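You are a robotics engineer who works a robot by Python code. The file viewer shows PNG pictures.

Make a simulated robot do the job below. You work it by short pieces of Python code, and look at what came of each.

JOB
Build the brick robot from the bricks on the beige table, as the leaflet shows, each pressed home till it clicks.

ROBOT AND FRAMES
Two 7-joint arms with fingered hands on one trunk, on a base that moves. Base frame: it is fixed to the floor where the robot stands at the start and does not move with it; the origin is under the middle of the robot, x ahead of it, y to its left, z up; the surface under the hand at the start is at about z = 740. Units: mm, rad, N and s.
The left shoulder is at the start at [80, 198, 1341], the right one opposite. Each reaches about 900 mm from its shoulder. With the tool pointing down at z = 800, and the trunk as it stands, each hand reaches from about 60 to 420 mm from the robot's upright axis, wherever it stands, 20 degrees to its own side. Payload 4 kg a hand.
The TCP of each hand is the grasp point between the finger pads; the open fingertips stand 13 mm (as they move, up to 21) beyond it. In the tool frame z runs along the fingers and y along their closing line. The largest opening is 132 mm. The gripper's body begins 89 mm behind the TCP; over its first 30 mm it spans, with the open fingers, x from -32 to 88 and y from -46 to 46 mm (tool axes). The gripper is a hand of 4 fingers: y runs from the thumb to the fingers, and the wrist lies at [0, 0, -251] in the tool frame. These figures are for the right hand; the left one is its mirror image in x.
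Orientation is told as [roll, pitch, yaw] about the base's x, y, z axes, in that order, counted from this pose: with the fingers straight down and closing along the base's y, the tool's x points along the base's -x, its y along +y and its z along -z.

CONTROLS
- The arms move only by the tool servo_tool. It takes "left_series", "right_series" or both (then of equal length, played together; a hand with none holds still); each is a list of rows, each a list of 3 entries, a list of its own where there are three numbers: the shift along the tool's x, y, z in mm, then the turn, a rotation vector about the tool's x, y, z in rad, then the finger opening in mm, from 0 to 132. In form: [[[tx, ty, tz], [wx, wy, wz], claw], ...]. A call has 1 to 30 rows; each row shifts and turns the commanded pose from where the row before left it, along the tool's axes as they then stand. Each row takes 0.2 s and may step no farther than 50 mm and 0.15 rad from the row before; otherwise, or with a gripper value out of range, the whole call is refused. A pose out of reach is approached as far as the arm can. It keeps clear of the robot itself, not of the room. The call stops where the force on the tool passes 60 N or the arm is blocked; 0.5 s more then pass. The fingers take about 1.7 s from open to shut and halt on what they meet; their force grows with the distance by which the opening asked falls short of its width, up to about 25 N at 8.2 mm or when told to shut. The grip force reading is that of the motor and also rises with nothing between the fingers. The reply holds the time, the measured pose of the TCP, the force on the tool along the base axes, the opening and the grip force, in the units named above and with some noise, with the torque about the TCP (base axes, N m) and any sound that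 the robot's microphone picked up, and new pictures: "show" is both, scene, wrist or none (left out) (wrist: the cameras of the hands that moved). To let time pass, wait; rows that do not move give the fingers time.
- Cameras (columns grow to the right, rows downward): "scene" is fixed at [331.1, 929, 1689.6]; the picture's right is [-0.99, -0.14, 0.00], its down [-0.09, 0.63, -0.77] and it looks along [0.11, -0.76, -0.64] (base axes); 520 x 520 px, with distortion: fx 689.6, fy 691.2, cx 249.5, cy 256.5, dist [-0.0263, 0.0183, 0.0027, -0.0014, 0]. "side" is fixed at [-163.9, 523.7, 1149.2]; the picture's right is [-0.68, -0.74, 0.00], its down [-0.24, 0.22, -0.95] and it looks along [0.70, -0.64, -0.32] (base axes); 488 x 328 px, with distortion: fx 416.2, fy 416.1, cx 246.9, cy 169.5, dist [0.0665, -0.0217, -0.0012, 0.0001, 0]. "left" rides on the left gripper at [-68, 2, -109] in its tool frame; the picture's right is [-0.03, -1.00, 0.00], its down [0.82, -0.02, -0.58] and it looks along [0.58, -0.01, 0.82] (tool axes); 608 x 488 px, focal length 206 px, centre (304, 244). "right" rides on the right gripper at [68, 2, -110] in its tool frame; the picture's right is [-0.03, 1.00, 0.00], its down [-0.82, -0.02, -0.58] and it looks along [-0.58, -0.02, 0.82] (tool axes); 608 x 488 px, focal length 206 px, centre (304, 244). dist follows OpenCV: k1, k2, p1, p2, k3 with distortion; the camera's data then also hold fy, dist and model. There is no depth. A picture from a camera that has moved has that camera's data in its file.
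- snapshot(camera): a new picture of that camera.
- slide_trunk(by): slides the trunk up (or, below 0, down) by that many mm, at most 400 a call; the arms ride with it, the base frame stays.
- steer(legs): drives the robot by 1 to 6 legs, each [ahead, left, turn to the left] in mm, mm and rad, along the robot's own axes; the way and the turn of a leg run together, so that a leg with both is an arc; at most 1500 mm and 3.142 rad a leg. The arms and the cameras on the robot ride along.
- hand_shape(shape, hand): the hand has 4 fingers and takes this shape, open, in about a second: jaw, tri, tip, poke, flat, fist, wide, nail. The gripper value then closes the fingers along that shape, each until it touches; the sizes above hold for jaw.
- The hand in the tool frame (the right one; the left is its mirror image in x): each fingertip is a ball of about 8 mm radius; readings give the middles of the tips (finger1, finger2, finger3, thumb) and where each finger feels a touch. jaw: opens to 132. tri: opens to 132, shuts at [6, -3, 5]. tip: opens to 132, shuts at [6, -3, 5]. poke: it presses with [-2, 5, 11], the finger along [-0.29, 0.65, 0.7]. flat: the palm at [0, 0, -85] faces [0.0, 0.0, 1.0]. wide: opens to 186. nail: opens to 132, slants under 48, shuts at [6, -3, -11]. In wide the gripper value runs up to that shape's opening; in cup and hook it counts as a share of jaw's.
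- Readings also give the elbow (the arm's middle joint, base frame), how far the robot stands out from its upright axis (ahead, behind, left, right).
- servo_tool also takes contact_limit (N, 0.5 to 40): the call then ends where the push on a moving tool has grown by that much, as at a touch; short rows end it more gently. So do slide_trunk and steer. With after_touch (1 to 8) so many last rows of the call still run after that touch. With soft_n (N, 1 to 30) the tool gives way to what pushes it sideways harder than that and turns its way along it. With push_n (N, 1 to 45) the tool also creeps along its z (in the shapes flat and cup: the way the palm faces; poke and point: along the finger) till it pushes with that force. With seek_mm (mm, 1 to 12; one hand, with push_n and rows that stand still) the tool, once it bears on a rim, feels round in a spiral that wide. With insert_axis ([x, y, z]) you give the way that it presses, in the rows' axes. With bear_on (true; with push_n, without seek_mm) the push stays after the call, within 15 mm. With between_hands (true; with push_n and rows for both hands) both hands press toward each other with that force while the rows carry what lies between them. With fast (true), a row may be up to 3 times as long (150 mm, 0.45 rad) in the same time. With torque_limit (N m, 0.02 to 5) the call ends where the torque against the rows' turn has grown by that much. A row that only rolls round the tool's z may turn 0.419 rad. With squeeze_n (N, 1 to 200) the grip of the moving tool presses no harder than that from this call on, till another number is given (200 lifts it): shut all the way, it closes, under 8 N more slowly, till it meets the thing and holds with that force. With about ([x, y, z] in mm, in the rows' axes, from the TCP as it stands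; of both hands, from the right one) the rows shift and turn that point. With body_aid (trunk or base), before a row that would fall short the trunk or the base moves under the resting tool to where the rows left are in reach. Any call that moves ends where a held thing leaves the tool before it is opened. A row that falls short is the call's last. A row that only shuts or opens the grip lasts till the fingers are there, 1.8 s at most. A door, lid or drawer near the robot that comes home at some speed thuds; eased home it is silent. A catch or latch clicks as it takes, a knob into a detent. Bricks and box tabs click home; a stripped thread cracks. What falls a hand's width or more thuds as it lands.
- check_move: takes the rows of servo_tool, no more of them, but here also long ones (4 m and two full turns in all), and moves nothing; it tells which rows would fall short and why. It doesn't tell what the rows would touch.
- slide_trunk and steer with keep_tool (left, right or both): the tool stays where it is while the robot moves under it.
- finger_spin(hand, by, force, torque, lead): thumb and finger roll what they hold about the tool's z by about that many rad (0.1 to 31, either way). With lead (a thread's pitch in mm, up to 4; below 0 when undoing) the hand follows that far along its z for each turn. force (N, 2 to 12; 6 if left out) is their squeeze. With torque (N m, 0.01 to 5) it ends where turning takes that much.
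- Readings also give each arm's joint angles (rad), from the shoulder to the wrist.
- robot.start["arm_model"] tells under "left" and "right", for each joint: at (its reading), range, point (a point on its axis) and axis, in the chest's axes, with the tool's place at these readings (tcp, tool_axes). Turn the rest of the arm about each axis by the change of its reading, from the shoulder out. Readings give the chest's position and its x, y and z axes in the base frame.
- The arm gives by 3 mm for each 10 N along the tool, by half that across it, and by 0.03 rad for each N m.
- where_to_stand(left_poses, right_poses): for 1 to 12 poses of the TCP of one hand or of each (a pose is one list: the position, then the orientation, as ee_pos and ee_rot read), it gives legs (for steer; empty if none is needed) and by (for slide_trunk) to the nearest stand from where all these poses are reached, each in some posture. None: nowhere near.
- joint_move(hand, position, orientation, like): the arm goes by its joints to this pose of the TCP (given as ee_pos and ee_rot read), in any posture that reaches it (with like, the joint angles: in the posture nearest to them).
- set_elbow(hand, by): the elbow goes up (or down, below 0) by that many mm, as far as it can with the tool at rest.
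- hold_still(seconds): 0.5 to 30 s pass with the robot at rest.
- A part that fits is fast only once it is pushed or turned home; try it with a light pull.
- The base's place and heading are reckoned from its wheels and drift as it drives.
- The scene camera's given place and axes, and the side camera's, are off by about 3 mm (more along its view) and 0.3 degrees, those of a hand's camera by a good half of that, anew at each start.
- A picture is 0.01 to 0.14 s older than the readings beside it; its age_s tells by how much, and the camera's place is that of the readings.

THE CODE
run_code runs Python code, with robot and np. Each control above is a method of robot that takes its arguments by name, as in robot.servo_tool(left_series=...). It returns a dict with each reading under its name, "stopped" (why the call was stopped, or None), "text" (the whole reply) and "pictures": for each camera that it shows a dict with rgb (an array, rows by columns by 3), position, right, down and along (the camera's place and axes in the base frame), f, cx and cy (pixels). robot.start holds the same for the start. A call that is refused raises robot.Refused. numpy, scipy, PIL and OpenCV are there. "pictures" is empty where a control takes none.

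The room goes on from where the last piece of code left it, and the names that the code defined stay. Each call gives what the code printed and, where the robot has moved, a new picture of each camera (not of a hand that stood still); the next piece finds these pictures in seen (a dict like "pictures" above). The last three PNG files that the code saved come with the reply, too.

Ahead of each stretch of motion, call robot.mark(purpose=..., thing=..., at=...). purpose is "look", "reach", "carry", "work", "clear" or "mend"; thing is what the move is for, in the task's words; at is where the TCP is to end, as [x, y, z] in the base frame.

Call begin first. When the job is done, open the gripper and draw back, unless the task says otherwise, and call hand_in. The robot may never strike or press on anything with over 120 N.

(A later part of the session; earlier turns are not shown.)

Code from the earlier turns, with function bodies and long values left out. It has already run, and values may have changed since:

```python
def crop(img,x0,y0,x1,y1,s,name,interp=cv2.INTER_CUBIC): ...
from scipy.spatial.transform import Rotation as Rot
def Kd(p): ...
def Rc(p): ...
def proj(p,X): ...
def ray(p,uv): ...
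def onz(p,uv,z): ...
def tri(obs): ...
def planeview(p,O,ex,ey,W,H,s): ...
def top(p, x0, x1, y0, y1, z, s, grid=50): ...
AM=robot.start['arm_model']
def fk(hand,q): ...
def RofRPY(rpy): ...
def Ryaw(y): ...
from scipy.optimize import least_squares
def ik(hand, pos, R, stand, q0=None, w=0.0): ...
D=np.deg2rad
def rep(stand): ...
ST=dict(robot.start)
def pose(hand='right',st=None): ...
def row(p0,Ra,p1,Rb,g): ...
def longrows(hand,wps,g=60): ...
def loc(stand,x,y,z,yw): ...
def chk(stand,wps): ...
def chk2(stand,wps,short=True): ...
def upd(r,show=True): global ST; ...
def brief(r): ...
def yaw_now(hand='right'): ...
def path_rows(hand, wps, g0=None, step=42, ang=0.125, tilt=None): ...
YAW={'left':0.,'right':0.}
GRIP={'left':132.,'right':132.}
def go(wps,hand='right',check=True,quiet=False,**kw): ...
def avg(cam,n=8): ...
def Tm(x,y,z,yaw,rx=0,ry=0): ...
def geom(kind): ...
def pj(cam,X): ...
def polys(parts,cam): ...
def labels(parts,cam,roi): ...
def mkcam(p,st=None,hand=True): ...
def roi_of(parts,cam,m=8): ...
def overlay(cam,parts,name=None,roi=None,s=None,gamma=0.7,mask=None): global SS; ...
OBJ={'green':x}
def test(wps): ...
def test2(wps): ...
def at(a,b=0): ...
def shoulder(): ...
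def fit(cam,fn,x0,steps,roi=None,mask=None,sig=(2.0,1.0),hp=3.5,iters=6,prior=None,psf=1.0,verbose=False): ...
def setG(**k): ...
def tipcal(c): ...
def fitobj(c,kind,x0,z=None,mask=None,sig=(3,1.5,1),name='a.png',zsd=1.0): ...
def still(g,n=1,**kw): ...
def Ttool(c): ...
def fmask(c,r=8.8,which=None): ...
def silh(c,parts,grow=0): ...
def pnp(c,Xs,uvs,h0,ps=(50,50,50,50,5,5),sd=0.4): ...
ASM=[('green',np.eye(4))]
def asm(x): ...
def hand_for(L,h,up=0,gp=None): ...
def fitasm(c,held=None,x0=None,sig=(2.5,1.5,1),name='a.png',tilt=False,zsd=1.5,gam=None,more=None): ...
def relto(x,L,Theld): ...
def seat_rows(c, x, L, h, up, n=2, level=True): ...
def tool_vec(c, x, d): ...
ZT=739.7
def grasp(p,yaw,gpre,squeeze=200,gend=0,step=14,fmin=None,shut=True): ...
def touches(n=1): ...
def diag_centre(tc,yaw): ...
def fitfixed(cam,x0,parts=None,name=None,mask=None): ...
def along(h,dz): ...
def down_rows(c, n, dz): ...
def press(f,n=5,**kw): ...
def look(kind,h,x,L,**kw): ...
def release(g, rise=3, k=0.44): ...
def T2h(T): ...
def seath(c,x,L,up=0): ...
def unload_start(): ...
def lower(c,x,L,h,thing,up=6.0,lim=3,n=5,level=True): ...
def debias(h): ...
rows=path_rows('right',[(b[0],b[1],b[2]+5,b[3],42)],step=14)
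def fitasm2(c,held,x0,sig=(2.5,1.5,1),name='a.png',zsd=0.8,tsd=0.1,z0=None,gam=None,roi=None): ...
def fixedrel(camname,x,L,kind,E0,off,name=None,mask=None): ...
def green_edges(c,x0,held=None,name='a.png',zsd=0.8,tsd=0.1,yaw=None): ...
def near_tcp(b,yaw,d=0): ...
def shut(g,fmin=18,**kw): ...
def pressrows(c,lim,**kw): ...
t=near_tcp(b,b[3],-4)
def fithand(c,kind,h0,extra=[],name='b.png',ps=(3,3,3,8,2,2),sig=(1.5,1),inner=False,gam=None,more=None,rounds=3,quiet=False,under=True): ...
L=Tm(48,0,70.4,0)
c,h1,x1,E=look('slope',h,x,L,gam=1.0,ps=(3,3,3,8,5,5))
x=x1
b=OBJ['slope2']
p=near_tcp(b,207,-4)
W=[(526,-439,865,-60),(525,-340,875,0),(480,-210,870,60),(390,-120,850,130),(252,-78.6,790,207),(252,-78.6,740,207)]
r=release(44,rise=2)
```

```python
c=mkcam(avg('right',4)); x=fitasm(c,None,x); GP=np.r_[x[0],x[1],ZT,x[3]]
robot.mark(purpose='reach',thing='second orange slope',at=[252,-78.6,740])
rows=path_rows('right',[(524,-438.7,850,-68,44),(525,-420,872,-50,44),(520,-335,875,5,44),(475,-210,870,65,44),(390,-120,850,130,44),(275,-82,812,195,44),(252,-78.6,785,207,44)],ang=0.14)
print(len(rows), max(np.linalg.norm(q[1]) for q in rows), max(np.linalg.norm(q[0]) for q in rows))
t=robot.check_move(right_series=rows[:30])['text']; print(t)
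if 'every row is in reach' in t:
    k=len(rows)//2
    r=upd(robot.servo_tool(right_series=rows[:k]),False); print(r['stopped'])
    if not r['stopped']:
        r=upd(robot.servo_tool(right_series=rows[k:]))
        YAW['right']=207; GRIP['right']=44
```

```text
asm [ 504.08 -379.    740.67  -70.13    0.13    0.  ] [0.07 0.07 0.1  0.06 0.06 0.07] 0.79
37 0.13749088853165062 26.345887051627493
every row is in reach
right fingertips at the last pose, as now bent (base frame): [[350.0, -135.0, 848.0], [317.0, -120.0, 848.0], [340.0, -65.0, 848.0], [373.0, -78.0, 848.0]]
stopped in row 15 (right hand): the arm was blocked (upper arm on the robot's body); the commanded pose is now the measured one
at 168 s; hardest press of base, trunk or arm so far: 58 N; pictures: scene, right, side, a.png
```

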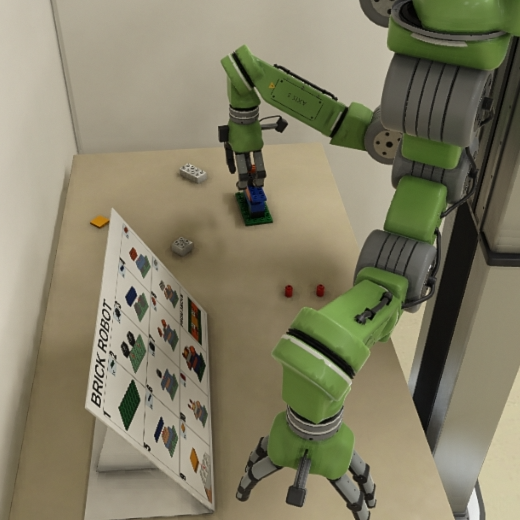

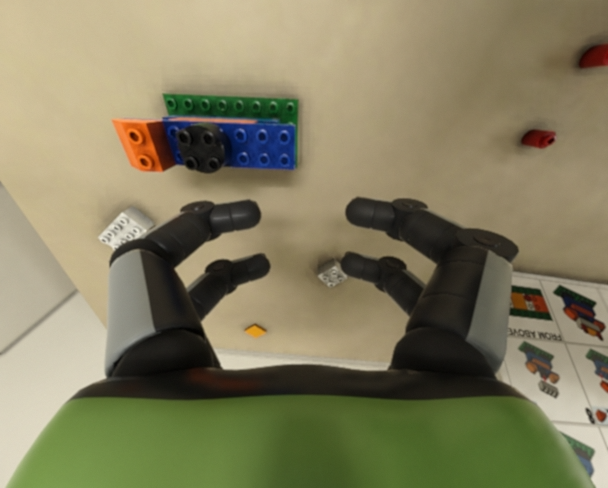

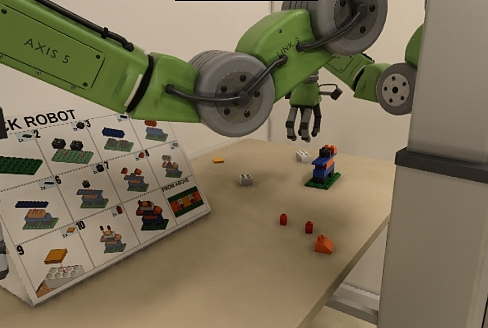

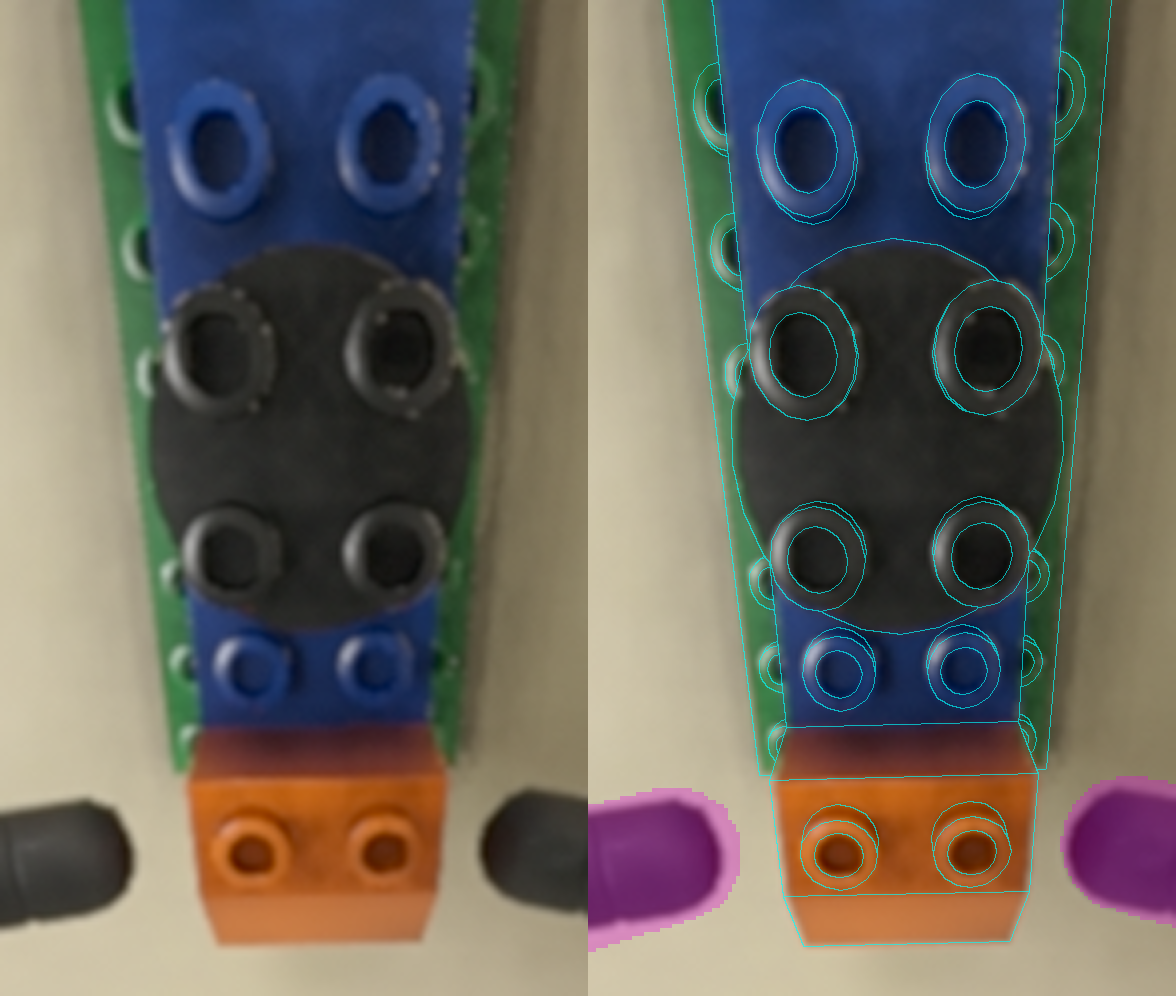

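```python
print(r['text'])
print(robot.start['arm_model']['right'])
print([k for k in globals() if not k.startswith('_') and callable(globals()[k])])
```

```text
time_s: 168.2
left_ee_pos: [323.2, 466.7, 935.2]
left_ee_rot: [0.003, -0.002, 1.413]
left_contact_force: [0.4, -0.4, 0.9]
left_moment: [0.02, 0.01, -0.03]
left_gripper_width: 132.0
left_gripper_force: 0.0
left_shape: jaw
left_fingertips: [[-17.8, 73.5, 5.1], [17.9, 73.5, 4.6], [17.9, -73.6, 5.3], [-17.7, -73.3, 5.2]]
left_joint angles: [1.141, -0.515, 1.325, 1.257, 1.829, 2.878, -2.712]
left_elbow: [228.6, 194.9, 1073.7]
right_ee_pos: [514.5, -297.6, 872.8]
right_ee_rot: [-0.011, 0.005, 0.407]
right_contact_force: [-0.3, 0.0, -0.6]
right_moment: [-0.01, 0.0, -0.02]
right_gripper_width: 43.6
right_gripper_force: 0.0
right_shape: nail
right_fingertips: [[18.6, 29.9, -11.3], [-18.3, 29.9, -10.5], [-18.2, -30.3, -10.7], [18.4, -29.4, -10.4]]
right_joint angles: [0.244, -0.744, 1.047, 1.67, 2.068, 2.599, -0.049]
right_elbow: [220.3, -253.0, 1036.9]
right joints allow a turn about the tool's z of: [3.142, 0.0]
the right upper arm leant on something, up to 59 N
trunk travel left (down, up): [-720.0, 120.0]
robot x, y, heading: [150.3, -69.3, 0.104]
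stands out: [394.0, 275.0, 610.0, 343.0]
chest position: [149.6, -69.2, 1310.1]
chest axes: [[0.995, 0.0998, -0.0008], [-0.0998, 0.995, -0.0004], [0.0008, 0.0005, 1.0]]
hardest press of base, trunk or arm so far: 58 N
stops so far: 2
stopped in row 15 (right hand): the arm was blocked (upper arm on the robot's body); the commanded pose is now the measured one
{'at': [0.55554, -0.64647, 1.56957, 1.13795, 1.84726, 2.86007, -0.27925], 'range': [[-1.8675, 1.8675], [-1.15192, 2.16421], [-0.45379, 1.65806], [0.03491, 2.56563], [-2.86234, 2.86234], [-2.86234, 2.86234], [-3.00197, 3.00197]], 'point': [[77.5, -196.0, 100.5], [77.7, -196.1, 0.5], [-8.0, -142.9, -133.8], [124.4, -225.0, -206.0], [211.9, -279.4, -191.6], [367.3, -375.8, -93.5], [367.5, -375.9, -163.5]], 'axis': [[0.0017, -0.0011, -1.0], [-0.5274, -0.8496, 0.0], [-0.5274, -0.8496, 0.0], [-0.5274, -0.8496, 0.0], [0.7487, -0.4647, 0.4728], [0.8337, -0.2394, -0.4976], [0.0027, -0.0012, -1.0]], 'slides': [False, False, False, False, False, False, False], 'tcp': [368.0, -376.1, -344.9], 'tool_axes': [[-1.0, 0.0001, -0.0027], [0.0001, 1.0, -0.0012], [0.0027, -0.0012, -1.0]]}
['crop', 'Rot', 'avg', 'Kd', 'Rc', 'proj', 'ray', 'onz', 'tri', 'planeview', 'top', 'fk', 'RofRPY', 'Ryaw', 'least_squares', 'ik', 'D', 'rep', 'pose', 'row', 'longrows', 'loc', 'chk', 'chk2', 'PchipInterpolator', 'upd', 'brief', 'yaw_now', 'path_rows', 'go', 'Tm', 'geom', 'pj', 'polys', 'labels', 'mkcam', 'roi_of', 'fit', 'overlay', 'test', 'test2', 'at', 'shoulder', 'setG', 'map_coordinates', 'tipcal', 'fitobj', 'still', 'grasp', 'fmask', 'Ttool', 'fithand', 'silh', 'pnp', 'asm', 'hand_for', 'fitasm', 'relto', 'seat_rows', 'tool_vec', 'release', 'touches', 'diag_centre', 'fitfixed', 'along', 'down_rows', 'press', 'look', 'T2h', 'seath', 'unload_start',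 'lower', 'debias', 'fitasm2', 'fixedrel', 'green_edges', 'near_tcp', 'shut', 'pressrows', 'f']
at 168 s; hardest press of base, trunk or arm so far: 58 N; pictures: none, as the robot has not moved
```

```python
np.set_printoptions(suppress=True,precision=2,linewidth=160)
q=np.array(ST['right_joint angles'])
for qq in [q,[0.689, -0.279, 0.515, 1.674, 2.201, 2.45, 1.258]]:
    p,R,P=fk('right',np.array(qq)); print(np.round(P,0).tolist(),p.round())
def ikq2(pos,yaw,q2,q0,trunk=None):
    Rb=np.array(ST['chest axes']).T; cp=np.array(ST['chest position']).copy()
    if trunk is not None: cp[2]=1340+trunk
    pc=Rb.T@(np.array(pos,float)-cp); Rt=Rb.T@Ryaw(D(yaw))
    def f(z):
        p,Rr,_=fk('right',z); return np.r_[(p-pc)/100,Rot.from_matrix(Rr@Rt.T).as_rotvec()*2,(z[1]-q2)*0.3]
    rg=np.array(AM['right']['range'])
    s=least_squares(f,np.clip(q0,rg[:,0]+0.03,rg[:,1]-0.03),bounds=(rg[:,0]+0.02,rg[:,1]-0.02))
    p,Rr,P=fk('right',s.x); return s.x,np.linalg.norm(s.fun[:6])*100,P
for q2 in [-0.9,-0.744,-0.6,-0.5,-0.4,-0.3,-0.2,0]:
    z,e,P=ikq2(ST['right_ee_pos'],23.3,q2,q); print(q2,z.round(2),round(e,1),'j3',P[2].round(),'el',P[3].round())
print()
for pos,yw in [((475,-210,870),65),((490,-210,830),65),((390,-120,850),130),((400,-90,810),130),((252,-78.6,785),207),((252,-78.6,740),207)]:
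    for q2 in [-0.7,-0.4,-0.1,0.2]:
        q0=q.copy(); az=np.arctan2(pos[1]+254,pos[0]-248); q0[0]=-(az-0.1); q0[6]=-(D(yw)-az)+0.6
        z,e,P=ikq2(pos,yw,q2,q0); print(pos,q2,z.round(2),round(e,1),'j3',P[2].round(),'el',P[3].round())
```

```text
[[78.0, -196.0, 100.0], [78.0, -196.0, 0.0], [-32.0, -169.0, -123.0], [50.0, -189.0, -273.0], [151.0, -214.0, -267.0], [336.0, -260.0, -186.0], [336.0, -261.0, -256.0]] [ 336. -263. -437.]
[[78.0, -196.0, 100.0], [78.0, -196.0, 1.0], [42.0, -167.0, -161.0], [100.0, -214.0, -316.0], [180.0, -280.0, -317.0], [331.0, -405.0, -247.0], [332.0, -405.0, -317.0]] [ 334. -405. -499.]
-0.9 [ 0.25 -0.9   1.31  1.46  2.24  2.4   0.11] 0.0 j3 [ -50. -163. -104.] el [  48. -189. -243.]
-0.744 [ 0.25 -0.74  1.08  1.63  2.1   2.58 -0.03] 0.0 j3 [ -32. -168. -123.] el [  54. -190. -270.]
-0.6 [ 0.25 -0.6   0.85  1.78  1.92  2.78 -0.21] 0.0 j3 [ -14. -173. -138.] el [  61. -192. -292.]
-0.5 [ 0.25 -0.56  0.79  1.83  1.86  2.84 -0.26] 0.5 j3 [  -8. -174. -142.] el [  63. -192. -297.]
-0.4 [ 0.25 -0.55  0.77  1.84  1.86  2.84 -0.26] 1.4 j3 [  -7. -174. -143.] el [  62. -192. -299.]
-0.3 [ 0.25 -0.54  0.75  1.85  1.86  2.84 -0.26] 2.3 j3 [  -6. -175. -144.] el [  62. -192. -300.]
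-0.2 [ 0.25 -0.53  0.73  1.87  1.86  2.84 -0.26] 3.2 j3 [  -5. -175. -144.] el [  62. -192. -302.]
0 [ 0.25 -0.51  0.69  1.9   1.86  2.84 -0.26] 5.2 j3 [  -2. -176. -146.] el [  62. -192. -305.]

(475, -210, 870) -0.7 [-0.1  -0.7   0.79  1.94  1.95  2.75 -0.56] 0.0 j3 [ -30. -207. -128.] el [  22. -202. -292.]
(475, -210, 870) -0.4 [-0.1  -0.61  0.65  2.03  1.87  2.84 -0.64] 2.4 j3 [ -18. -206. -137.] el [  24. -202. -303.]
(475, -210, 870) -0.1 [-0.1  -0.57  0.56  2.09  1.87  2.84 -0.64] 5.9 j3 [ -12. -205. -141.] el [  22. -202. -309.]
(475, -210, 870) 0.2 [-0.1  -0.49  0.39  2.2   1.87  2.84 -0.64] 11.1 j3 [  -0. -204. -148.] el [  19. -202. -319.]
(490, -210, 830) -0.7 [-0.09 -0.7   0.81  1.78  2.22  2.42 -0.3 ] 0.0 j3 [ -30. -206. -128.] el [  25. -201. -291.]
(490, -210, 830) -0.4 [-0.09 -0.4   0.31  2.09  2.01  2.68 -0.51] 0.0 j3 [  13. -202. -154.] el [  34. -200. -325.]
(490, -210, 830) -0.1 [-0.09 -0.1  -0.25  2.39  1.89  2.81 -0.62] 0.0 j3 [  61. -198. -167.] el [  38. -200. -337.]
(490, -210, 830) 0.2 [-0.09 -0.   -0.43  2.48  1.9   2.8  -0.61] 0.9 j3 [  77. -196. -167.] el [  39. -200. -335.]
(390, -120, 850) -0.7 [-0.66 -0.7   0.56  2.12  2.05  2.63 -1.03] 0.0 j3 [  -7. -263. -128.] el [   3. -255. -299.]
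(390, -120, 850) -0.4 [-0.66 -0.45  0.14  2.37  1.87  2.84 -1.21] 1.4 j3 [  20. -241. -151.] el [   8. -251. -322.]
(390, -120, 850) -0.1 [-0.66 -0.28 -0.19  2.55  1.87  2.84 -1.21] 4.4 j3 [  41. -225. -161.] el [   7. -252. -327.]
(390, -120, 850) 0.2 [-0.66 -0.27 -0.21  2.55  1.87  2.84 -1.21] 5.2 j3 [  43. -223. -162.] el [   8. -251. -327.]
(400, -90, 810) -0.7 [-0.73 -0.7   0.67  1.87  2.28  2.34 -0.74] 0.0 j3 [  -3. -268. -128.] el [  21. -247. -297.]
(400, -90, 810) -0.4 [-0.73 -0.4   0.16  2.19  2.14  2.53 -0.88] 0.0 j3 [  29. -240. -154.] el [  25. -243. -326.]
(400, -90, 810) -0.1 [-0.73 -0.1  -0.43  2.48  2.11  2.56 -0.9 ] 0.0 j3 [  65. -207. -167.] el [  26. -243. -330.]
(400, -90, 810) 0.2 [-0.73 -0.09 -0.43  2.48  2.1   2.57 -0.91] 1.4 j3 [  67. -206. -167.] el [  28. -241. -330.]
(252, -78.6, 785) -0.7 [-1.44 -0.7   0.37  2.1   2.36  2.21 -1.28] 0.0 j3 [  64. -303. -128.] el [  62. -323. -298.]
(252, -78.6, 785) -0.4 [-1.44 -0.4  -0.17  2.4   2.3   2.3  -1.34] 0.0 j3 [  69. -261. -154.] el [  62. -321. -315.]
(252, -78.6, 785) -0.1 [-1.44 -0.27 -0.43  2.52  2.31  2.29 -1.34] 0.8 j3 [  72. -240. -161.] el [  62. -320. -313.]
(252, -78.6, 785) 0.2 [-1.44 -0.26 -0.43  2.51  2.3   2.31 -1.35] 2.2 j3 [  72. -239. -162.] el [  62. -318. -314.]
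(252, -78.6, 740) -0.7 [-1.44 -0.7   0.37  1.95  2.49  1.98 -1.15] 0.0 j3 [  64. -303. -128.] el [  61. -323. -298.]
(252, -78.6, 740) -0.4 [-1.44 -0.4  -0.19  2.26  2.45  2.06 -1.19] 0.0 j3 [  69. -261. -154.] el [  61. -324. -314.]
(252, -78.6, 740) -0.1 [-1.44 -0.27 -0.43  2.38  2.45  2.05 -1.19] 0.8 j3 [  72. -241. -161.] el [  62. -323. -312.]
(252, -78.6, 740) 0.2 [-1.44 -0.27 -0.43  2.37  2.44  2.07 -1.2 ] 2.1 j3 [  72. -240. -161.] el [  62. -321. -313.]
at 168 s; hardest press of base, trunk or arm so far: 58 N; pictures: none, as the robot has not moved
```

```python
def simpath(wps,q,trunk=None,n=12):
    Rb=np.array(ST['chest axes']).T; cp=np.array(ST['chest position']).copy()
    if trunk is not None: cp[2]=1340+trunk
    q=np.array(q,float); p,R,P=fk('right',q); pw=Rb@p+cp; y0=wps[0][3]; prev=np.r_[wps[0][:4]].astype(float)
    for w in wps[1:]:
        w=np.array(w[:4],float)
        for a in np.linspace(0,1,n+1)[1:]:
            t=prev*(1-a)+w*a; pc=Rb.T@(t[:3]-cp); Rt=Rb.T@Ryaw(D(t[3]))
            for it in range(3):
                def e(z):
                    p,Rr,_=fk('right',z); return np.r_[(p-pc)/300,Rot.from_matrix(Rr@Rt.T).as_rotvec()]
                e0=e(q); J=np.array([(e(q+1e-5*np.eye(7)[i])-e0)/1e-5 for i in range(7)]).T
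                q=q-np.linalg.pinv(J)@e0
        prev=w; P=fk('right',q)[2]; print(w,q.round(2),'j3',P[2].round(),'el',P[3].round())
    return q
W=[(514.5,-297.6,872.8,23.3),(550,-275,845,30),(550,-215,812,55),(505,-135,800,95),(400,-85,798,150),(252,-78.6,785,207)]
simpath(W,q)
print()
z,e,P=ikq2(ST['right_ee_pos'],23.3,-0.6,q); simpath(W,z)
print()
# the way that was driven
simpath([(524,-438.7,814,-70),(524,-438.7,850,-68),(525,-420,872,-50),(520,-335,875,5),(514.5,-297.6,872.8,23.3)],[0.689, -0.279, 0.515, 1.674, 2.201, 2.45, 1.258])
```

```text
[ 550. -275.  845.   30.] [ 0.16 -0.56  0.92  1.56  2.16  2.49  0.01] j3 [  -9. -182. -142.] el [  83. -197. -286.]
[ 550. -215.  812.   55.] [-0.04 -0.52  0.83  1.53  2.28  2.33 -0.12] j3 [  -5. -199. -145.] el [  81. -196. -294.]
[ 505. -135.  800.   95.] [-0.34 -0.61  0.85  1.55  2.33  2.25 -0.46] j3 [ -12. -228. -138.] el [  59. -203. -292.]
[400. -85. 798. 150.] [-0.74 -0.83  0.9   1.67  2.39  2.17 -0.96] j3 [ -14. -280. -113.] el [  22. -248. -278.]
[252.  -78.6 785.  207. ] [-1.44 -0.99  0.85  1.79  2.47  2.03 -1.18] j3 [  60. -336.  -91.] el [  61. -324. -262.]

[ 550. -275.  845.   30.] [ 0.16 -0.41  0.67  1.73  2.04  2.65 -0.12] j3 [  12. -186. -154.] el [  89. -198. -306.]
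[ 550. -215.  812.   55.] [-0.04 -0.37  0.56  1.72  2.19  2.46 -0.21] j3 [  17. -198. -156.] el [  85. -196. -314.]
[ 505. -135.  800.   95.] [-0.34 -0.45  0.58  1.74  2.25  2.38 -0.54] j3 [   9. -221. -151.] el [  62. -202. -313.]
[400. -85. 798. 150.] [-0.74 -0.66  0.62  1.86  2.31  2.29 -1.04] j3 [   2. -266. -132.] el [  23. -247. -301.]
[252.  -78.6 785.  207. ] [-1.44 -0.82  0.57  1.98  2.4   2.14 -1.24] j3 [  62. -318. -114.] el [  61. -324. -286.]

[ 524.  -438.7  850.   -68. ] [ 0.68 -0.33  0.7   1.63  2.03  2.66  1.07] j3 [  35. -162. -158.] el [ 108. -221. -302.]
[ 525. -420.  872.  -50.] [ 0.63 -0.45  0.89  1.58  1.97  2.72  0.74] j3 [  19. -153. -151.] el [ 104. -215. -287.]
[ 520. -335.  875.    5.] [ 0.38 -0.68  1.06  1.6   2.07  2.62  0.13] j3 [ -21. -157. -130.] el [  69. -193. -272.]
[ 514.5 -297.6  872.8   23.3] [ 0.25 -0.75  1.09  1.62  2.1   2.57 -0.03] j3 [ -33. -168. -123.] el [  54. -190. -269.]
at 168 s; hardest press of base, trunk or arm so far: 58 N; pictures: none, as the robot has not moved
```

```python
robot.mark(purpose='mend',thing='upper arm away from the body',at=[514.5,-297.6,872.8])
r=upd(robot.set_elbow(hand='right',by=-25))
print(r['text'][-400:])
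q=np.array(ST['right_joint angles']); YAW['right']=23.3; GRIP['right']=44
W=[(552,-272,845,32,44),(552,-212,812,58,44),(510,-135,800,97,44),(405,-85,798,150,44),(290,-78,795,195,44),(252,-78.6,785,207,44)]
simpath([(514.5,-297.6,872.8,23.3)]+W,q)
rows=path_rows('right',W,ang=0.135); print(len(rows)); print(robot.check_move(right_series=rows)['text'])
```

```text
time_s: 168.9
right_ee_pos: [512.7, -297.7, 872.5]
right_ee_rot: [-0.009, 0.005, 0.407]
right_contact_force: [0.0, -0.9, -0.2]
right_moment: [0.01, 0.0, -0.03]
right_gripper_width: 43.6
right_gripper_force: 0.0
right_fingertips: [[18.6, 29.9, -11.3], [-18.3, 29.9, -10.5], [-18.2, -30.3, -10.7], [18.4, -29.4, -10.4]]
right_joint angles: [0.244, -0.73, 1.031, 1.691, 2.03, 2.644, -0.086]
the right upper arm leant on something, up to 54 N
trunk travel left (down, up): [-720.0, 120.0]
robot x, y, heading: [150.3, -69.3, 0.104]
hardest press of base, trunk or arm so far: 58 N
stops so far: 2
w: [224.4, -255.4, 1029.9]
the right upper arm leant on something, up to 54 N
trunk travel left (down, up): [-720.0, 120.0]
robot x, y, heading: [150.3, -69.3, 0.104]
stands out: [392.0, 275.0, 610.0, 342.0]
chest position: [150.7, -68.1, 1306.6]
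chest axes: [[0.995, 0.0999, -0.0008], [-0.0999, 0.995, -0.0005], [0.0008, 0.0005, 1.0]]
hardest press of base, trunk or arm so far: 58 N
stops so far: 2
[ 552. -272.  845.   32.] [ 0.15 -0.54  0.9   1.58  2.13  2.53 -0.05] j3 [  -7. -183. -144.] el [  85. -197. -288.]
[ 552. -212.  812.   58.] [-0.04 -0.5   0.81  1.55  2.26  2.37 -0.18] j3 [  -3. -200. -147.] el [  83. -196. -296.]
[ 510. -135.  800.   97.] [-0.33 -0.58  0.83  1.57  2.31  2.29 -0.52] j3 [  -9. -226. -140.] el [  63. -202. -294.]
[405. -85. 798. 150.] [-0.73 -0.81  0.88  1.7   2.37  2.2  -1.  ] j3 [ -13. -277. -115.] el [  23. -246. -280.]
[290. -78. 795. 195.] [-1.24 -0.98  0.86  1.83  2.42  2.1  -1.21] j3 [  32. -328.  -93.] el [  37. -314. -264.]
[252.  -78.6 785.  207. ] [-1.45 -0.98  0.82  1.83  2.45  2.05 -1.19] j3 [  61. -334.  -93.] el [  62. -325. -265.]
26
every row is in reach
right fingertips at the last pose, as now bent (base frame): [[281.0, -97.0, 797.0], [249.0, -114.0, 797.0], [222.0, -60.0, 797.0], [254.0, -44.0, 797.0]]
at 169 s; hardest press of base, trunk or arm so far: 58 N; pictures: scene, side
```

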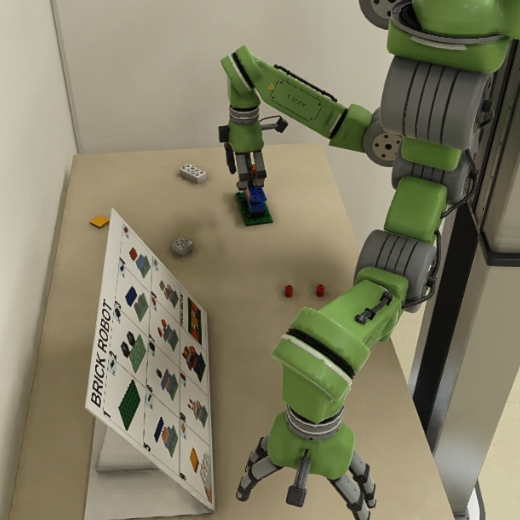

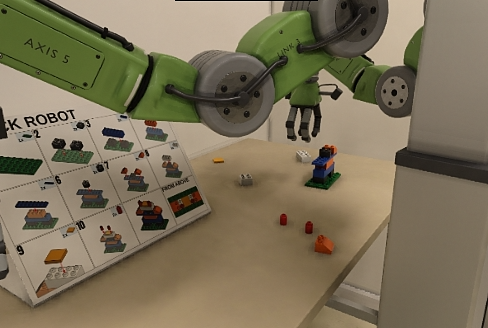

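```python
robot.mark(purpose='mend',thing='upper arm away from the body',at=[565,-235,818])
r=go([(550,-282,850,30,44),(565,-235,818,50,44)],quiet=True)
print([l for l in r['text'].split('\n') if 'lean' in l or 'joint' in l or 'elbow' in l or 'stop' in l or 'right_ee' in l])
q=np.array(ST['right_joint angles']); print(fk('right',q)[2][2:4].round())
```

```text
['left_joint angles: [1.141, -0.522, 1.34, 1.248, 1.831, 2.876, -2.71]', 'left_elbow: [227.3, 196.4, 1079.2]', 'right_ee_pos: [565.5, -234.2, 817.5]', 'right_ee_rot: [0.001, -0.003, 0.873]', 'right_joint angles: [0.03, -0.492, 0.85, 1.504, 2.257, 2.368, -0.119]', 'right_elbow: [262.5, -258.3, 1015.8]', "right joints allow a turn about the tool's z of: [3.316, -3.142]", 'stops so far: 2']
[[  -1. -194. -148.]
 [  91. -197. -292.]]
at 170 s; hardest press of base, trunk or arm so far: 58 N; pictures: scene, right, side
```

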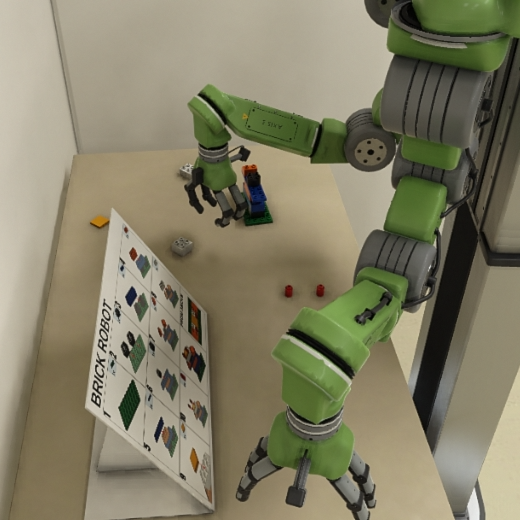

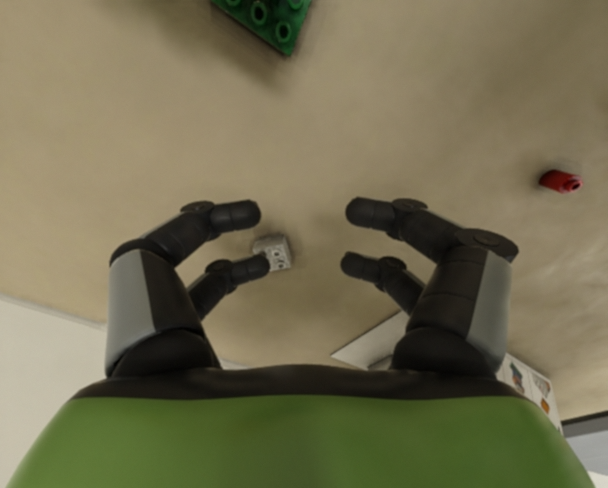

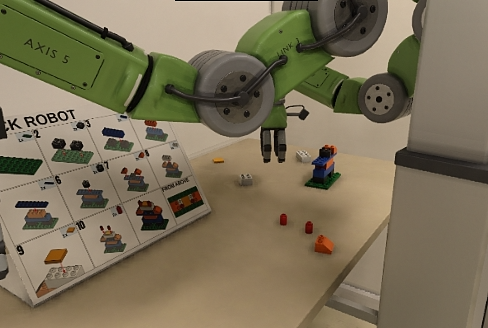

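```python
robot.mark(purpose='mend',thing='upper arm away from the body',at=[565,-235,818])
r=upd(robot.set_elbow(hand='right',by=-28),False)
def armtxt(r): print([l for l in r['text'].split('\n') if 'lean' in l or 'right_joint' in l or 'right_elbow' in l or 'stop' in l or 'right_ee' in l or 'trunk t' in l or 'heard' in l or 'right_contact' in l])
armtxt(r)
q=np.array(ST['right_joint angles']); print(fk('right',q)[2][2:4].round())
W=[(520,-140,803,95,44),(410,-88,798,148,44),(292,-78,795,194,44),(252,-78.6,785,207,44)]
q1=simpath([(*ST['right_ee_pos'],50)]+W,q)
rows=path_rows('right',W,ang=0.135); print(len(rows)); print(robot.check_move(right_series=rows)['text'])
print('back, trunk +35')
simpath([(252,-78.6,805,207),(400,-100,825,175),(490,-200,835,135),(490,-300,835,112),(484,-322,822,110)],simpath([(252,-78.6,785,207),(252,-78.6,740,207)],q1),trunk=35)
```

```text
['right_ee_pos: [565.4, -234.5, 817.7]', 'right_ee_rot: [0.003, -0.002, 0.872]', 'right_contact_force: [0.2, 0.1, -0.1]', 'right_joint angles: [0.031, -0.494, 0.85, 1.506, 2.258, 2.367, -0.117]', 'right_elbow: [262.5, -258.3, 1015.8]', 'trunk travel left (down, up): [-718.0, 122.0]', 'stops so far: 2']
[[  -2. -194. -148.]
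 [  91. -197. -292.]]
[ 520. -140.  803.   95.] [-0.3  -0.58  0.87  1.52  2.32  2.27 -0.51] j3 [ -11. -224. -140.] el [  68. -199. -290.]
[410. -88. 798. 148.] [-0.7  -0.83  0.91  1.67  2.38  2.17 -0.97] j3 [ -17. -276. -113.] el [  21. -244. -277.]
[292. -78. 795. 194.] [-1.23 -1.    0.89  1.8   2.44  2.07 -1.19] j3 [  31. -330.  -90.] el [  37. -314. -261.]
[252.  -78.6 785.  207. ] [-1.45 -1.    0.86  1.8   2.47  2.03 -1.17] j3 [  61. -337.  -90.] el [  63. -326. -261.]
22
every row is in reach
right fingertips at the last pose, as now bent (base frame): [[281.0, -98.0, 796.0], [249.0, -114.0, 796.0], [221.0, -61.0, 796.0], [253.0, -45.0, 796.0]]
back, trunk +35
[252.  -78.6 740.  207. ] [-1.45 -0.92  0.75  1.72  2.55  1.87 -1.08] j3 [  62. -329. -101.] el [  63. -323. -272.]
[ 400. -100.  825.  175.] [-0.7  -0.84  0.84  1.63  2.49  1.99 -1.34] j3 [ -18. -277. -111.] el [   9. -254. -279.]
[ 490. -200.  835.  135.] [-0.13 -0.75  0.87  1.56  2.45  2.06 -1.26] j3 [ -36. -211. -122.] el [  19. -204. -285.]
[ 490. -300.  835.  112.] [ 0.28 -0.76  0.87  1.57  2.45  2.06 -1.26] j3 [ -33. -164. -121.] el [  19. -179. -284.]
[ 484. -322.  822.  110.] [ 0.38 -0.75  0.84  1.54  2.48  2.01 -1.29] j3 [ -28. -154. -123.] el [  20. -173. -287.]
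at 171 s; hardest press of base, trunk or arm so far: 58 N; pictures: scene, side
```

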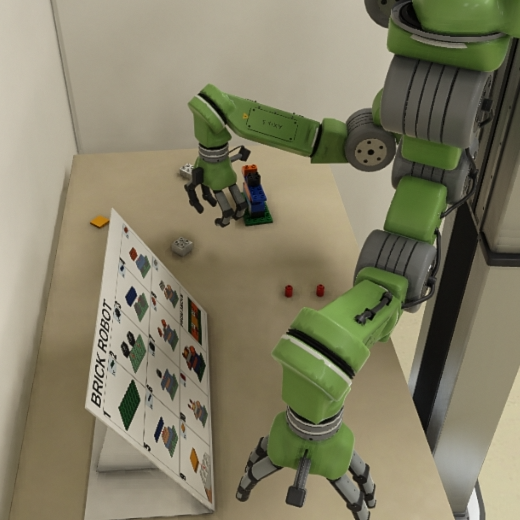

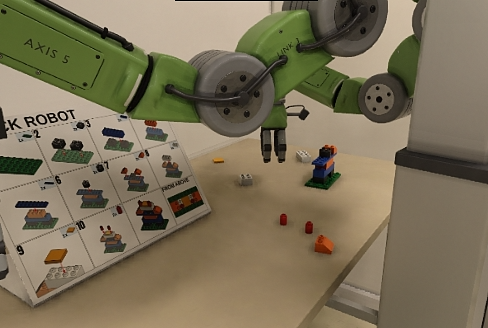

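```python
print(r['text']); print(r.keys())
for q2 in [-0.49,-0.3,-0.1,0.1,0.3,0.5]:
    z,e,P=ikq2(ST['right_ee_pos'],50,q2,q); print(q2,z.round(2),round(e,1),'j3',P[2].round(),'el',P[3].round())
```

```text
time_s: 171.1
left_ee_pos: [323.4, 466.8, 935.1]
left_ee_rot: [-0.001, -0.003, 1.412]
left_contact_force: [0.4, -0.3, -0.5]
left_moment: [0.01, 0.02, 0.01]
left_gripper_width: 132.0
left_gripper_force: 0.2
left_shape: jaw
left_fingertips: [[-17.8, 73.5, 5.1], [17.9, 73.5, 4.6], [17.9, -73.6, 5.3], [-17.7, -73.3, 5.2]]
left_joint angles: [1.141, -0.522, 1.34, 1.248, 1.831, 2.876, -2.71]
left_elbow: [227.3, 196.4, 1079.2]
right_ee_pos: [565.4, -234.5, 817.7]
right_ee_rot: [0.003, -0.002, 0.872]
right_contact_force: [0.2, 0.1, -0.1]
right_moment: [0.0, -0.03, -0.03]
right_gripper_width: 43.6
right_gripper_force: 0.1
right_shape: nail
right_fingertips: [[18.6, 29.9, -11.3], [-18.3, 29.9, -10.5], [-18.2, -30.3, -10.7], [18.4, -29.4, -10.4]]
right_joint angles: [0.031, -0.494, 0.85, 1.506, 2.258, 2.367, -0.117]
right_elbow: [262.5, -258.3, 1015.8]
trunk travel left (down, up): [-718.0, 122.0]
robot x, y, heading: [150.3, -69.3, 0.104]
stands out: [470.0, 275.0, 610.0, 279.0]
chest position: [151.8, -67.6, 1308.6]
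chest axes: [[0.995, 0.0999, -0.001], [-0.0999, 0.995, -0.0006], [0.0009, 0.0007, 1.0]]
hardest press of base, trunk or arm so far: 58 N
stops so far: 2
dict_keys(['stopped', 'text', 'time_s', 'left_ee_pos', 'left_ee_rot', 'left_contact_force', 'left_moment', 'left_gripper_width', 'left_gripper_force', 'left_shape', 'left_fingertips', 'left_joint angles', 'left_elbow', 'right_ee_pos', 'right_ee_rot', 'right_contact_force', 'right_moment', 'right_gripper_width', 'right_gripper_force', 'right_shape', 'right_fingertips', 'right_joint angles', 'right_elbow', 'trunk travel left (down, up)', 'robot x, y, heading', 'stands out', 'chest position', 'chest axes', 'hardest press of base, trunk or arm so far', 'stops so far', 'pictures'])
-0.49 [ 0.03 -0.49  0.85  1.49  2.26  2.36 -0.12] 0.0 j3 [  -1. -194. -148.] el [  93. -197. -292.]
-0.3 [ 0.03 -0.3   0.5   1.74  2.14  2.53 -0.24] 0.0 j3 [  28. -195. -160.] el [  98. -197. -317.]
-0.1 [ 0.03 -0.1   0.13  1.97  2.03  2.66 -0.35] 0.0 j3 [  61. -196. -167.] el [ 103. -197. -333.]
0.1 [ 0.03  0.1  -0.26  2.17  1.99  2.71 -0.39] 0.0 j3 [  95. -197. -167.] el [ 104. -197. -338.]
0.3 [ 0.03  0.19 -0.43  2.25  2.    2.69 -0.38] 0.5 j3 [ 110. -197. -164.] el [ 104. -197. -336.]
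0.5 [ 0.03  0.19 -0.43  2.25  1.99  2.7  -0.39] 1.3 j3 [ 110. -197. -164.] el [ 106. -197. -336.]
at 171 s; hardest press of base, trunk or arm so far: 58 N; pictures: none, as the robot has not moved
```

```python
q=np.array(ST['right_joint angles'])
Rb=np.array(ST['chest axes']).T; cp=np.array(ST['chest position'])
def jl(q0,q1,n=8):
    for a in np.linspace(0,1,n+1):
        p,R,P=fk('right',q0*(1-a)+q1*a); Rw=Rb@R
        print((Rb@p+cp).round(),'tilt',np.rad2deg(np.arccos(-Rw[2,2])).round(1),'j3',P[2].round())
q0=np.array([-1.44,-0.45,-0.1,2.3,2.3,2.3,-1.3])
qh,e,P=ikq2((256,-78,805),207,-0.5,q0); print(qh,e)
jl(q,qh)
qm,e,P=ikq2((480,-120,815),110,-0.2,np.array([-0.4,-0.2,0,2.2,2.1,2.5,-0.9])); print(qm,e)
jl(q,qm)
q1=simpath([(480,-120,815,110),(400,-88,802,150),(292,-78,795,194),(252,-78.6,785,207),(252,-78.6,740,207)],qm)
print('back')
q2=simpath([(252,-78.6,805,207),(400,-100,825,175),(490,-200,835,135),(490,-300,835,112),(484,-322,810,110),(484,-322,860,110)],q1,trunk=35)
```

```text
[-1.43 -0.5   0.03  2.35  2.22  2.42 -1.43] 2.1783409465300058e-10
code104:6: RuntimeWarning: invalid value encountered in arccos
  print((Rb@p+cp).round(),'tilt',np.rad2deg(np.arccos(-Rw[2,2])).round(1),'j3',P[2].round())
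[ 564. -233.  818.] tilt nan j3 [  -2. -194. -148.]
[ 540. -180.  811.] tilt nan j3 [  -1. -208. -147.]
[ 506. -136.  805.] tilt nan j3 [   3. -222. -147.]
[ 466. -101.  800.] tilt nan j3 [   8. -236. -147.]
[422. -77. 798.] tilt nan j3 [  17. -248. -147.]
[377. -63. 797.] tilt nan j3 [  27. -258. -147.]
[333. -60. 798.] tilt nan j3 [  39. -266. -147.]
[292. -65. 800.] tilt nan j3 [  52. -272. -147.]
[256. -78. 805.] tilt nan j3 [  67. -276. -147.]
[-0.43 -0.2   0.04  2.16  2.03  2.66 -0.93] 4.1018468021887955e-12
[ 564. -233.  818.] tilt nan j3 [  -2. -194. -148.]
[ 557. -216.  815.] tilt nan j3 [   4. -198. -150.]
[ 548. -200.  812.] tilt 0.1 j3 [  10. -202. -153.]
[ 539. -185.  811.] tilt 0.3 j3 [  16. -205. -155.]
[ 528. -170.  810.] tilt 0.3 j3 [  22. -208. -158.]
[ 517. -156.  810.] tilt 0.3 j3 [  28. -209. -160.]
[ 505. -143.  811.] tilt 0.2 j3 [  35. -210. -161.]
[ 493. -131.  812.] tilt 0.0 j3 [  41. -211. -163.]
[ 480. -120.  815.] tilt nan j3 [  48. -210. -164.]
[400. -88. 802. 150.] [-0.74 -0.33  0.01  2.25  2.16  2.5  -1.2 ] j3 [  38. -233. -158.] el [  24. -245. -329.]
[292. -78. 795. 194.] [-1.23 -0.46 -0.02  2.34  2.25  2.37 -1.37] j3 [  53. -267. -150.] el [  38. -310. -316.]
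[252.  -78.6 785.  207. ] [-1.45 -0.47 -0.04  2.34  2.3   2.3  -1.33] j3 [  69. -272. -149.] el [  63. -323. -313.]
[252.  -78.6 740.  207. ] [-1.45 -0.44 -0.11  2.23  2.45  2.06 -1.18] j3 [  69. -268. -151.] el [  63. -326. -313.]
back
[ 400. -100.  825.  175.] [-0.7  -0.34 -0.06  2.18  2.35  2.22 -1.48] j3 [  35. -232. -158.] el [  10. -254. -326.]
[ 490. -200.  835.  135.] [-0.13 -0.26 -0.04  2.13  2.29  2.32 -1.41] j3 [  36. -202. -162.] el [  22. -203. -333.]
[ 490. -300.  835.  112.] [ 0.28 -0.26 -0.04  2.13  2.29  2.32 -1.42] j3 [  36. -184. -162.] el [  22. -180. -333.]
[ 484. -322.  810.  110.] [ 0.38 -0.25 -0.08  2.08  2.38  2.18 -1.39] j3 [  39. -181. -162.] el [  20. -173. -333.]
[ 484. -322.  860.  110.] [ 0.38 -0.28  0.01  2.18  2.18  2.47 -1.59] j3 [  35. -179. -161.] el [  27. -176. -333.]
at 171 s; hardest press of base, trunk or arm so far: 58 N; pictures: none, as the robot has not moved
```

```python
qh,e,P=ikq2((254,-78,810),207,-0.5,qh); print(qh,e)
robot.mark(purpose='reach',thing='second orange slope',at=[252,-78.6,740])
r=upd(robot.joint_move(hand='right',position=[254,-78,810],orientation=[0,0,float(D(207-360))],like=[float(v) for v in qh]),False)
armtxt(r); YAW['right']=207
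c=mkcam(avg('right',4))
b=fitobj(c,'slope',OBJ['slope2'],mask=fmask(c)); print(b)
```

```text
[-1.44 -0.5   0.04  2.37  2.2   2.45 -1.45] 1.0921208002916594e-12
['right_ee_pos: [252.5, -78.3, 810.2]', 'right_ee_rot: [0.002, 0.001, -2.669]', 'right_contact_force: [-0.2, -0.7, -0.1]', 'right_joint angles: [-1.454, -1.016, 0.892, 1.864, 2.384, 2.164, -1.244]', 'right_elbow: [248.7, -385.4, 1044.1]', 'trunk travel left (down, up): [-718.0, 122.0]', 'stops so far: 2']
slope [263.06 -73.23 739.07 207.44] [0.2  0.13 0.58 0.45] 0.48 in tool [11.64  0.15 71.15] dyaw 360.37
[263.06 -73.23 739.07 207.44]
at 174 s; hardest press of base, trunk or arm so far: 58 N; pictures: scene, right, side, a.png
```

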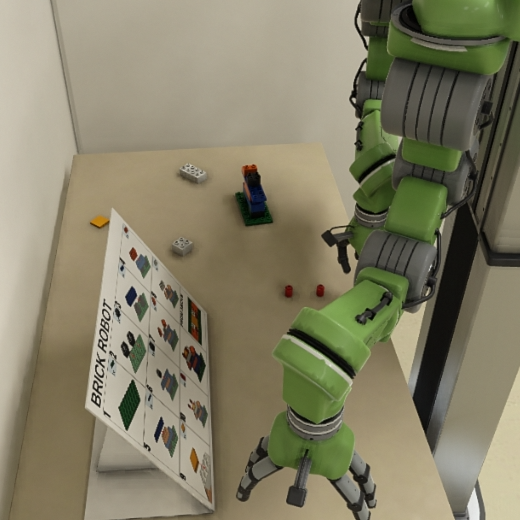

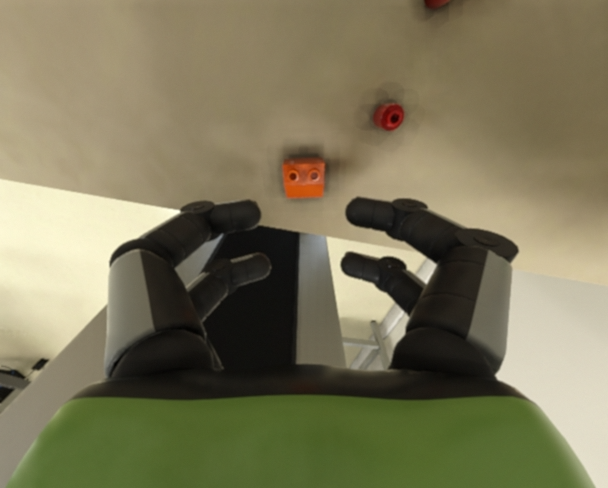

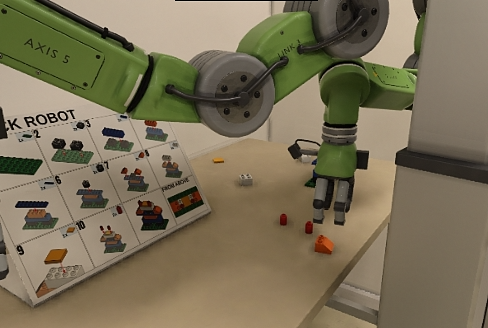

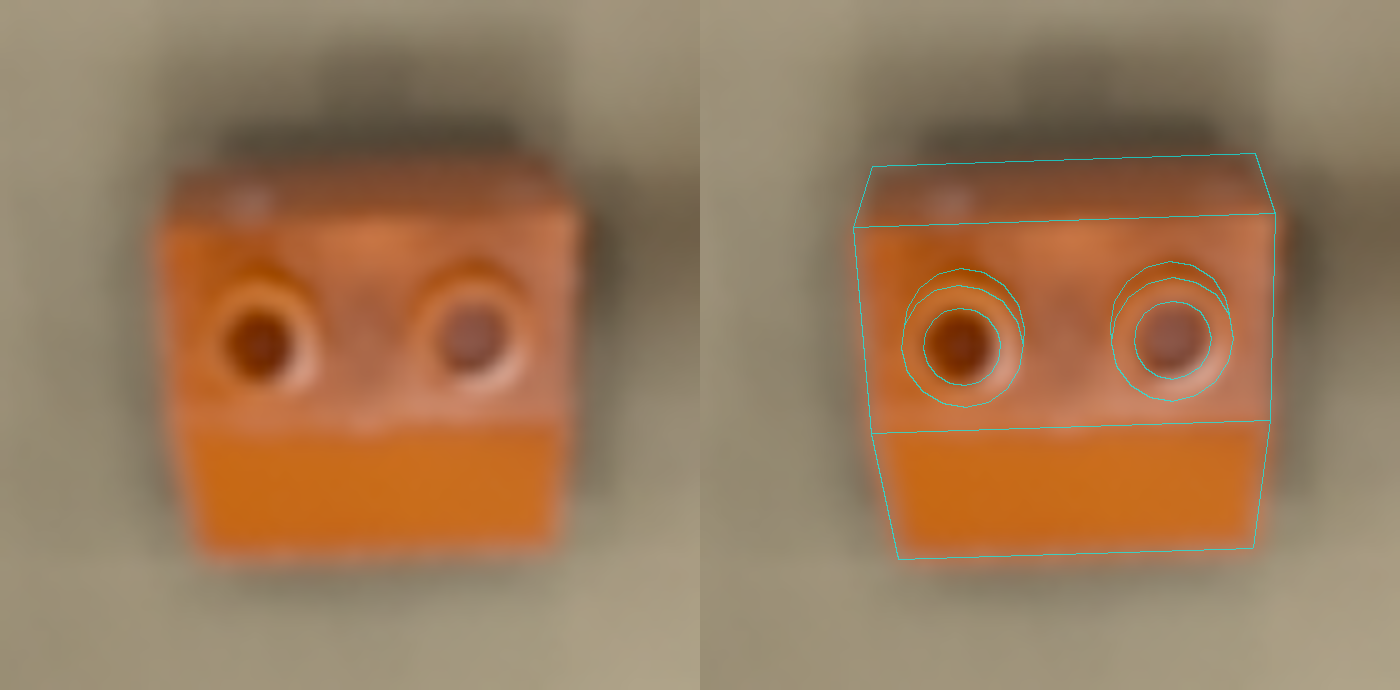

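```python
OBJ['slope2']=b
p=near_tcp(b,207.4,-4); print(p)
r=grasp((p[0],p[1],740),207.4,44,shut=False,step=20)
armtxt(r)
c=mkcam(avg('right',4))
b=fitobj(c,'slope',OBJ['slope2'],mask=fmask(c)); print(b)
```

```text
[250.63 -79.67]
time_s: 175.5
right_ee_pos: [251.2, -78.5, 738.9]
right_ee_rot: [-0.003, 0.002, -2.665]
right_contact_force: [-0.3, 0.1, 0.0]
right_moment: [-0.01, 0.03, -0.04]
right_gripper_width: 43.6
right_gripper_force: 0.0
right_fingertips: [[18.6, 29.9, -11.3], [-18.3, 29.9, -10.5], [-18.2, -30.3, -10.7], [18.4, -29.4, -10.4]]
right_joint angles: [-1.459, -0.911, 0.731, 1.731, 2.543, 1.878, -1.091]
right joints allow a turn about the tool's z of: [4.014, -1.92]
trunk travel left (down, up): [-722.0, 118.0]
robot x, y, heading: [150.3, -69.3, 0.104]
hardest press of base, trunk or arm so far: 58 N
stops so far: 2
['right_ee_pos: [251.2, -78.5, 738.9]', 'right_ee_rot: [-0.003, 0.002, -2.665]', 'right_contact_force: [-0.3, 0.1, 0.0]', 'right_joint angles: [-1.459, -0.911, 0.731, 1.731, 2.543, 1.878, -1.091]', 'right_elbow: [249.7, -384.2, 1030.2]', 'trunk travel left (down, up): [-722.0, 118.0]', 'stops so far: 2']
slope [263.57 -72.19 738.91 207.49] [0.19 0.12 0.37 0.38] 0.62 in tool [13.89  0.06  0.02] dyaw 360.19
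[263.57 -72.19 738.91 207.49]
at 175 s; hardest press of base, trunk or arm so far: 58 N; pictures: scene, right, side, a.png
```

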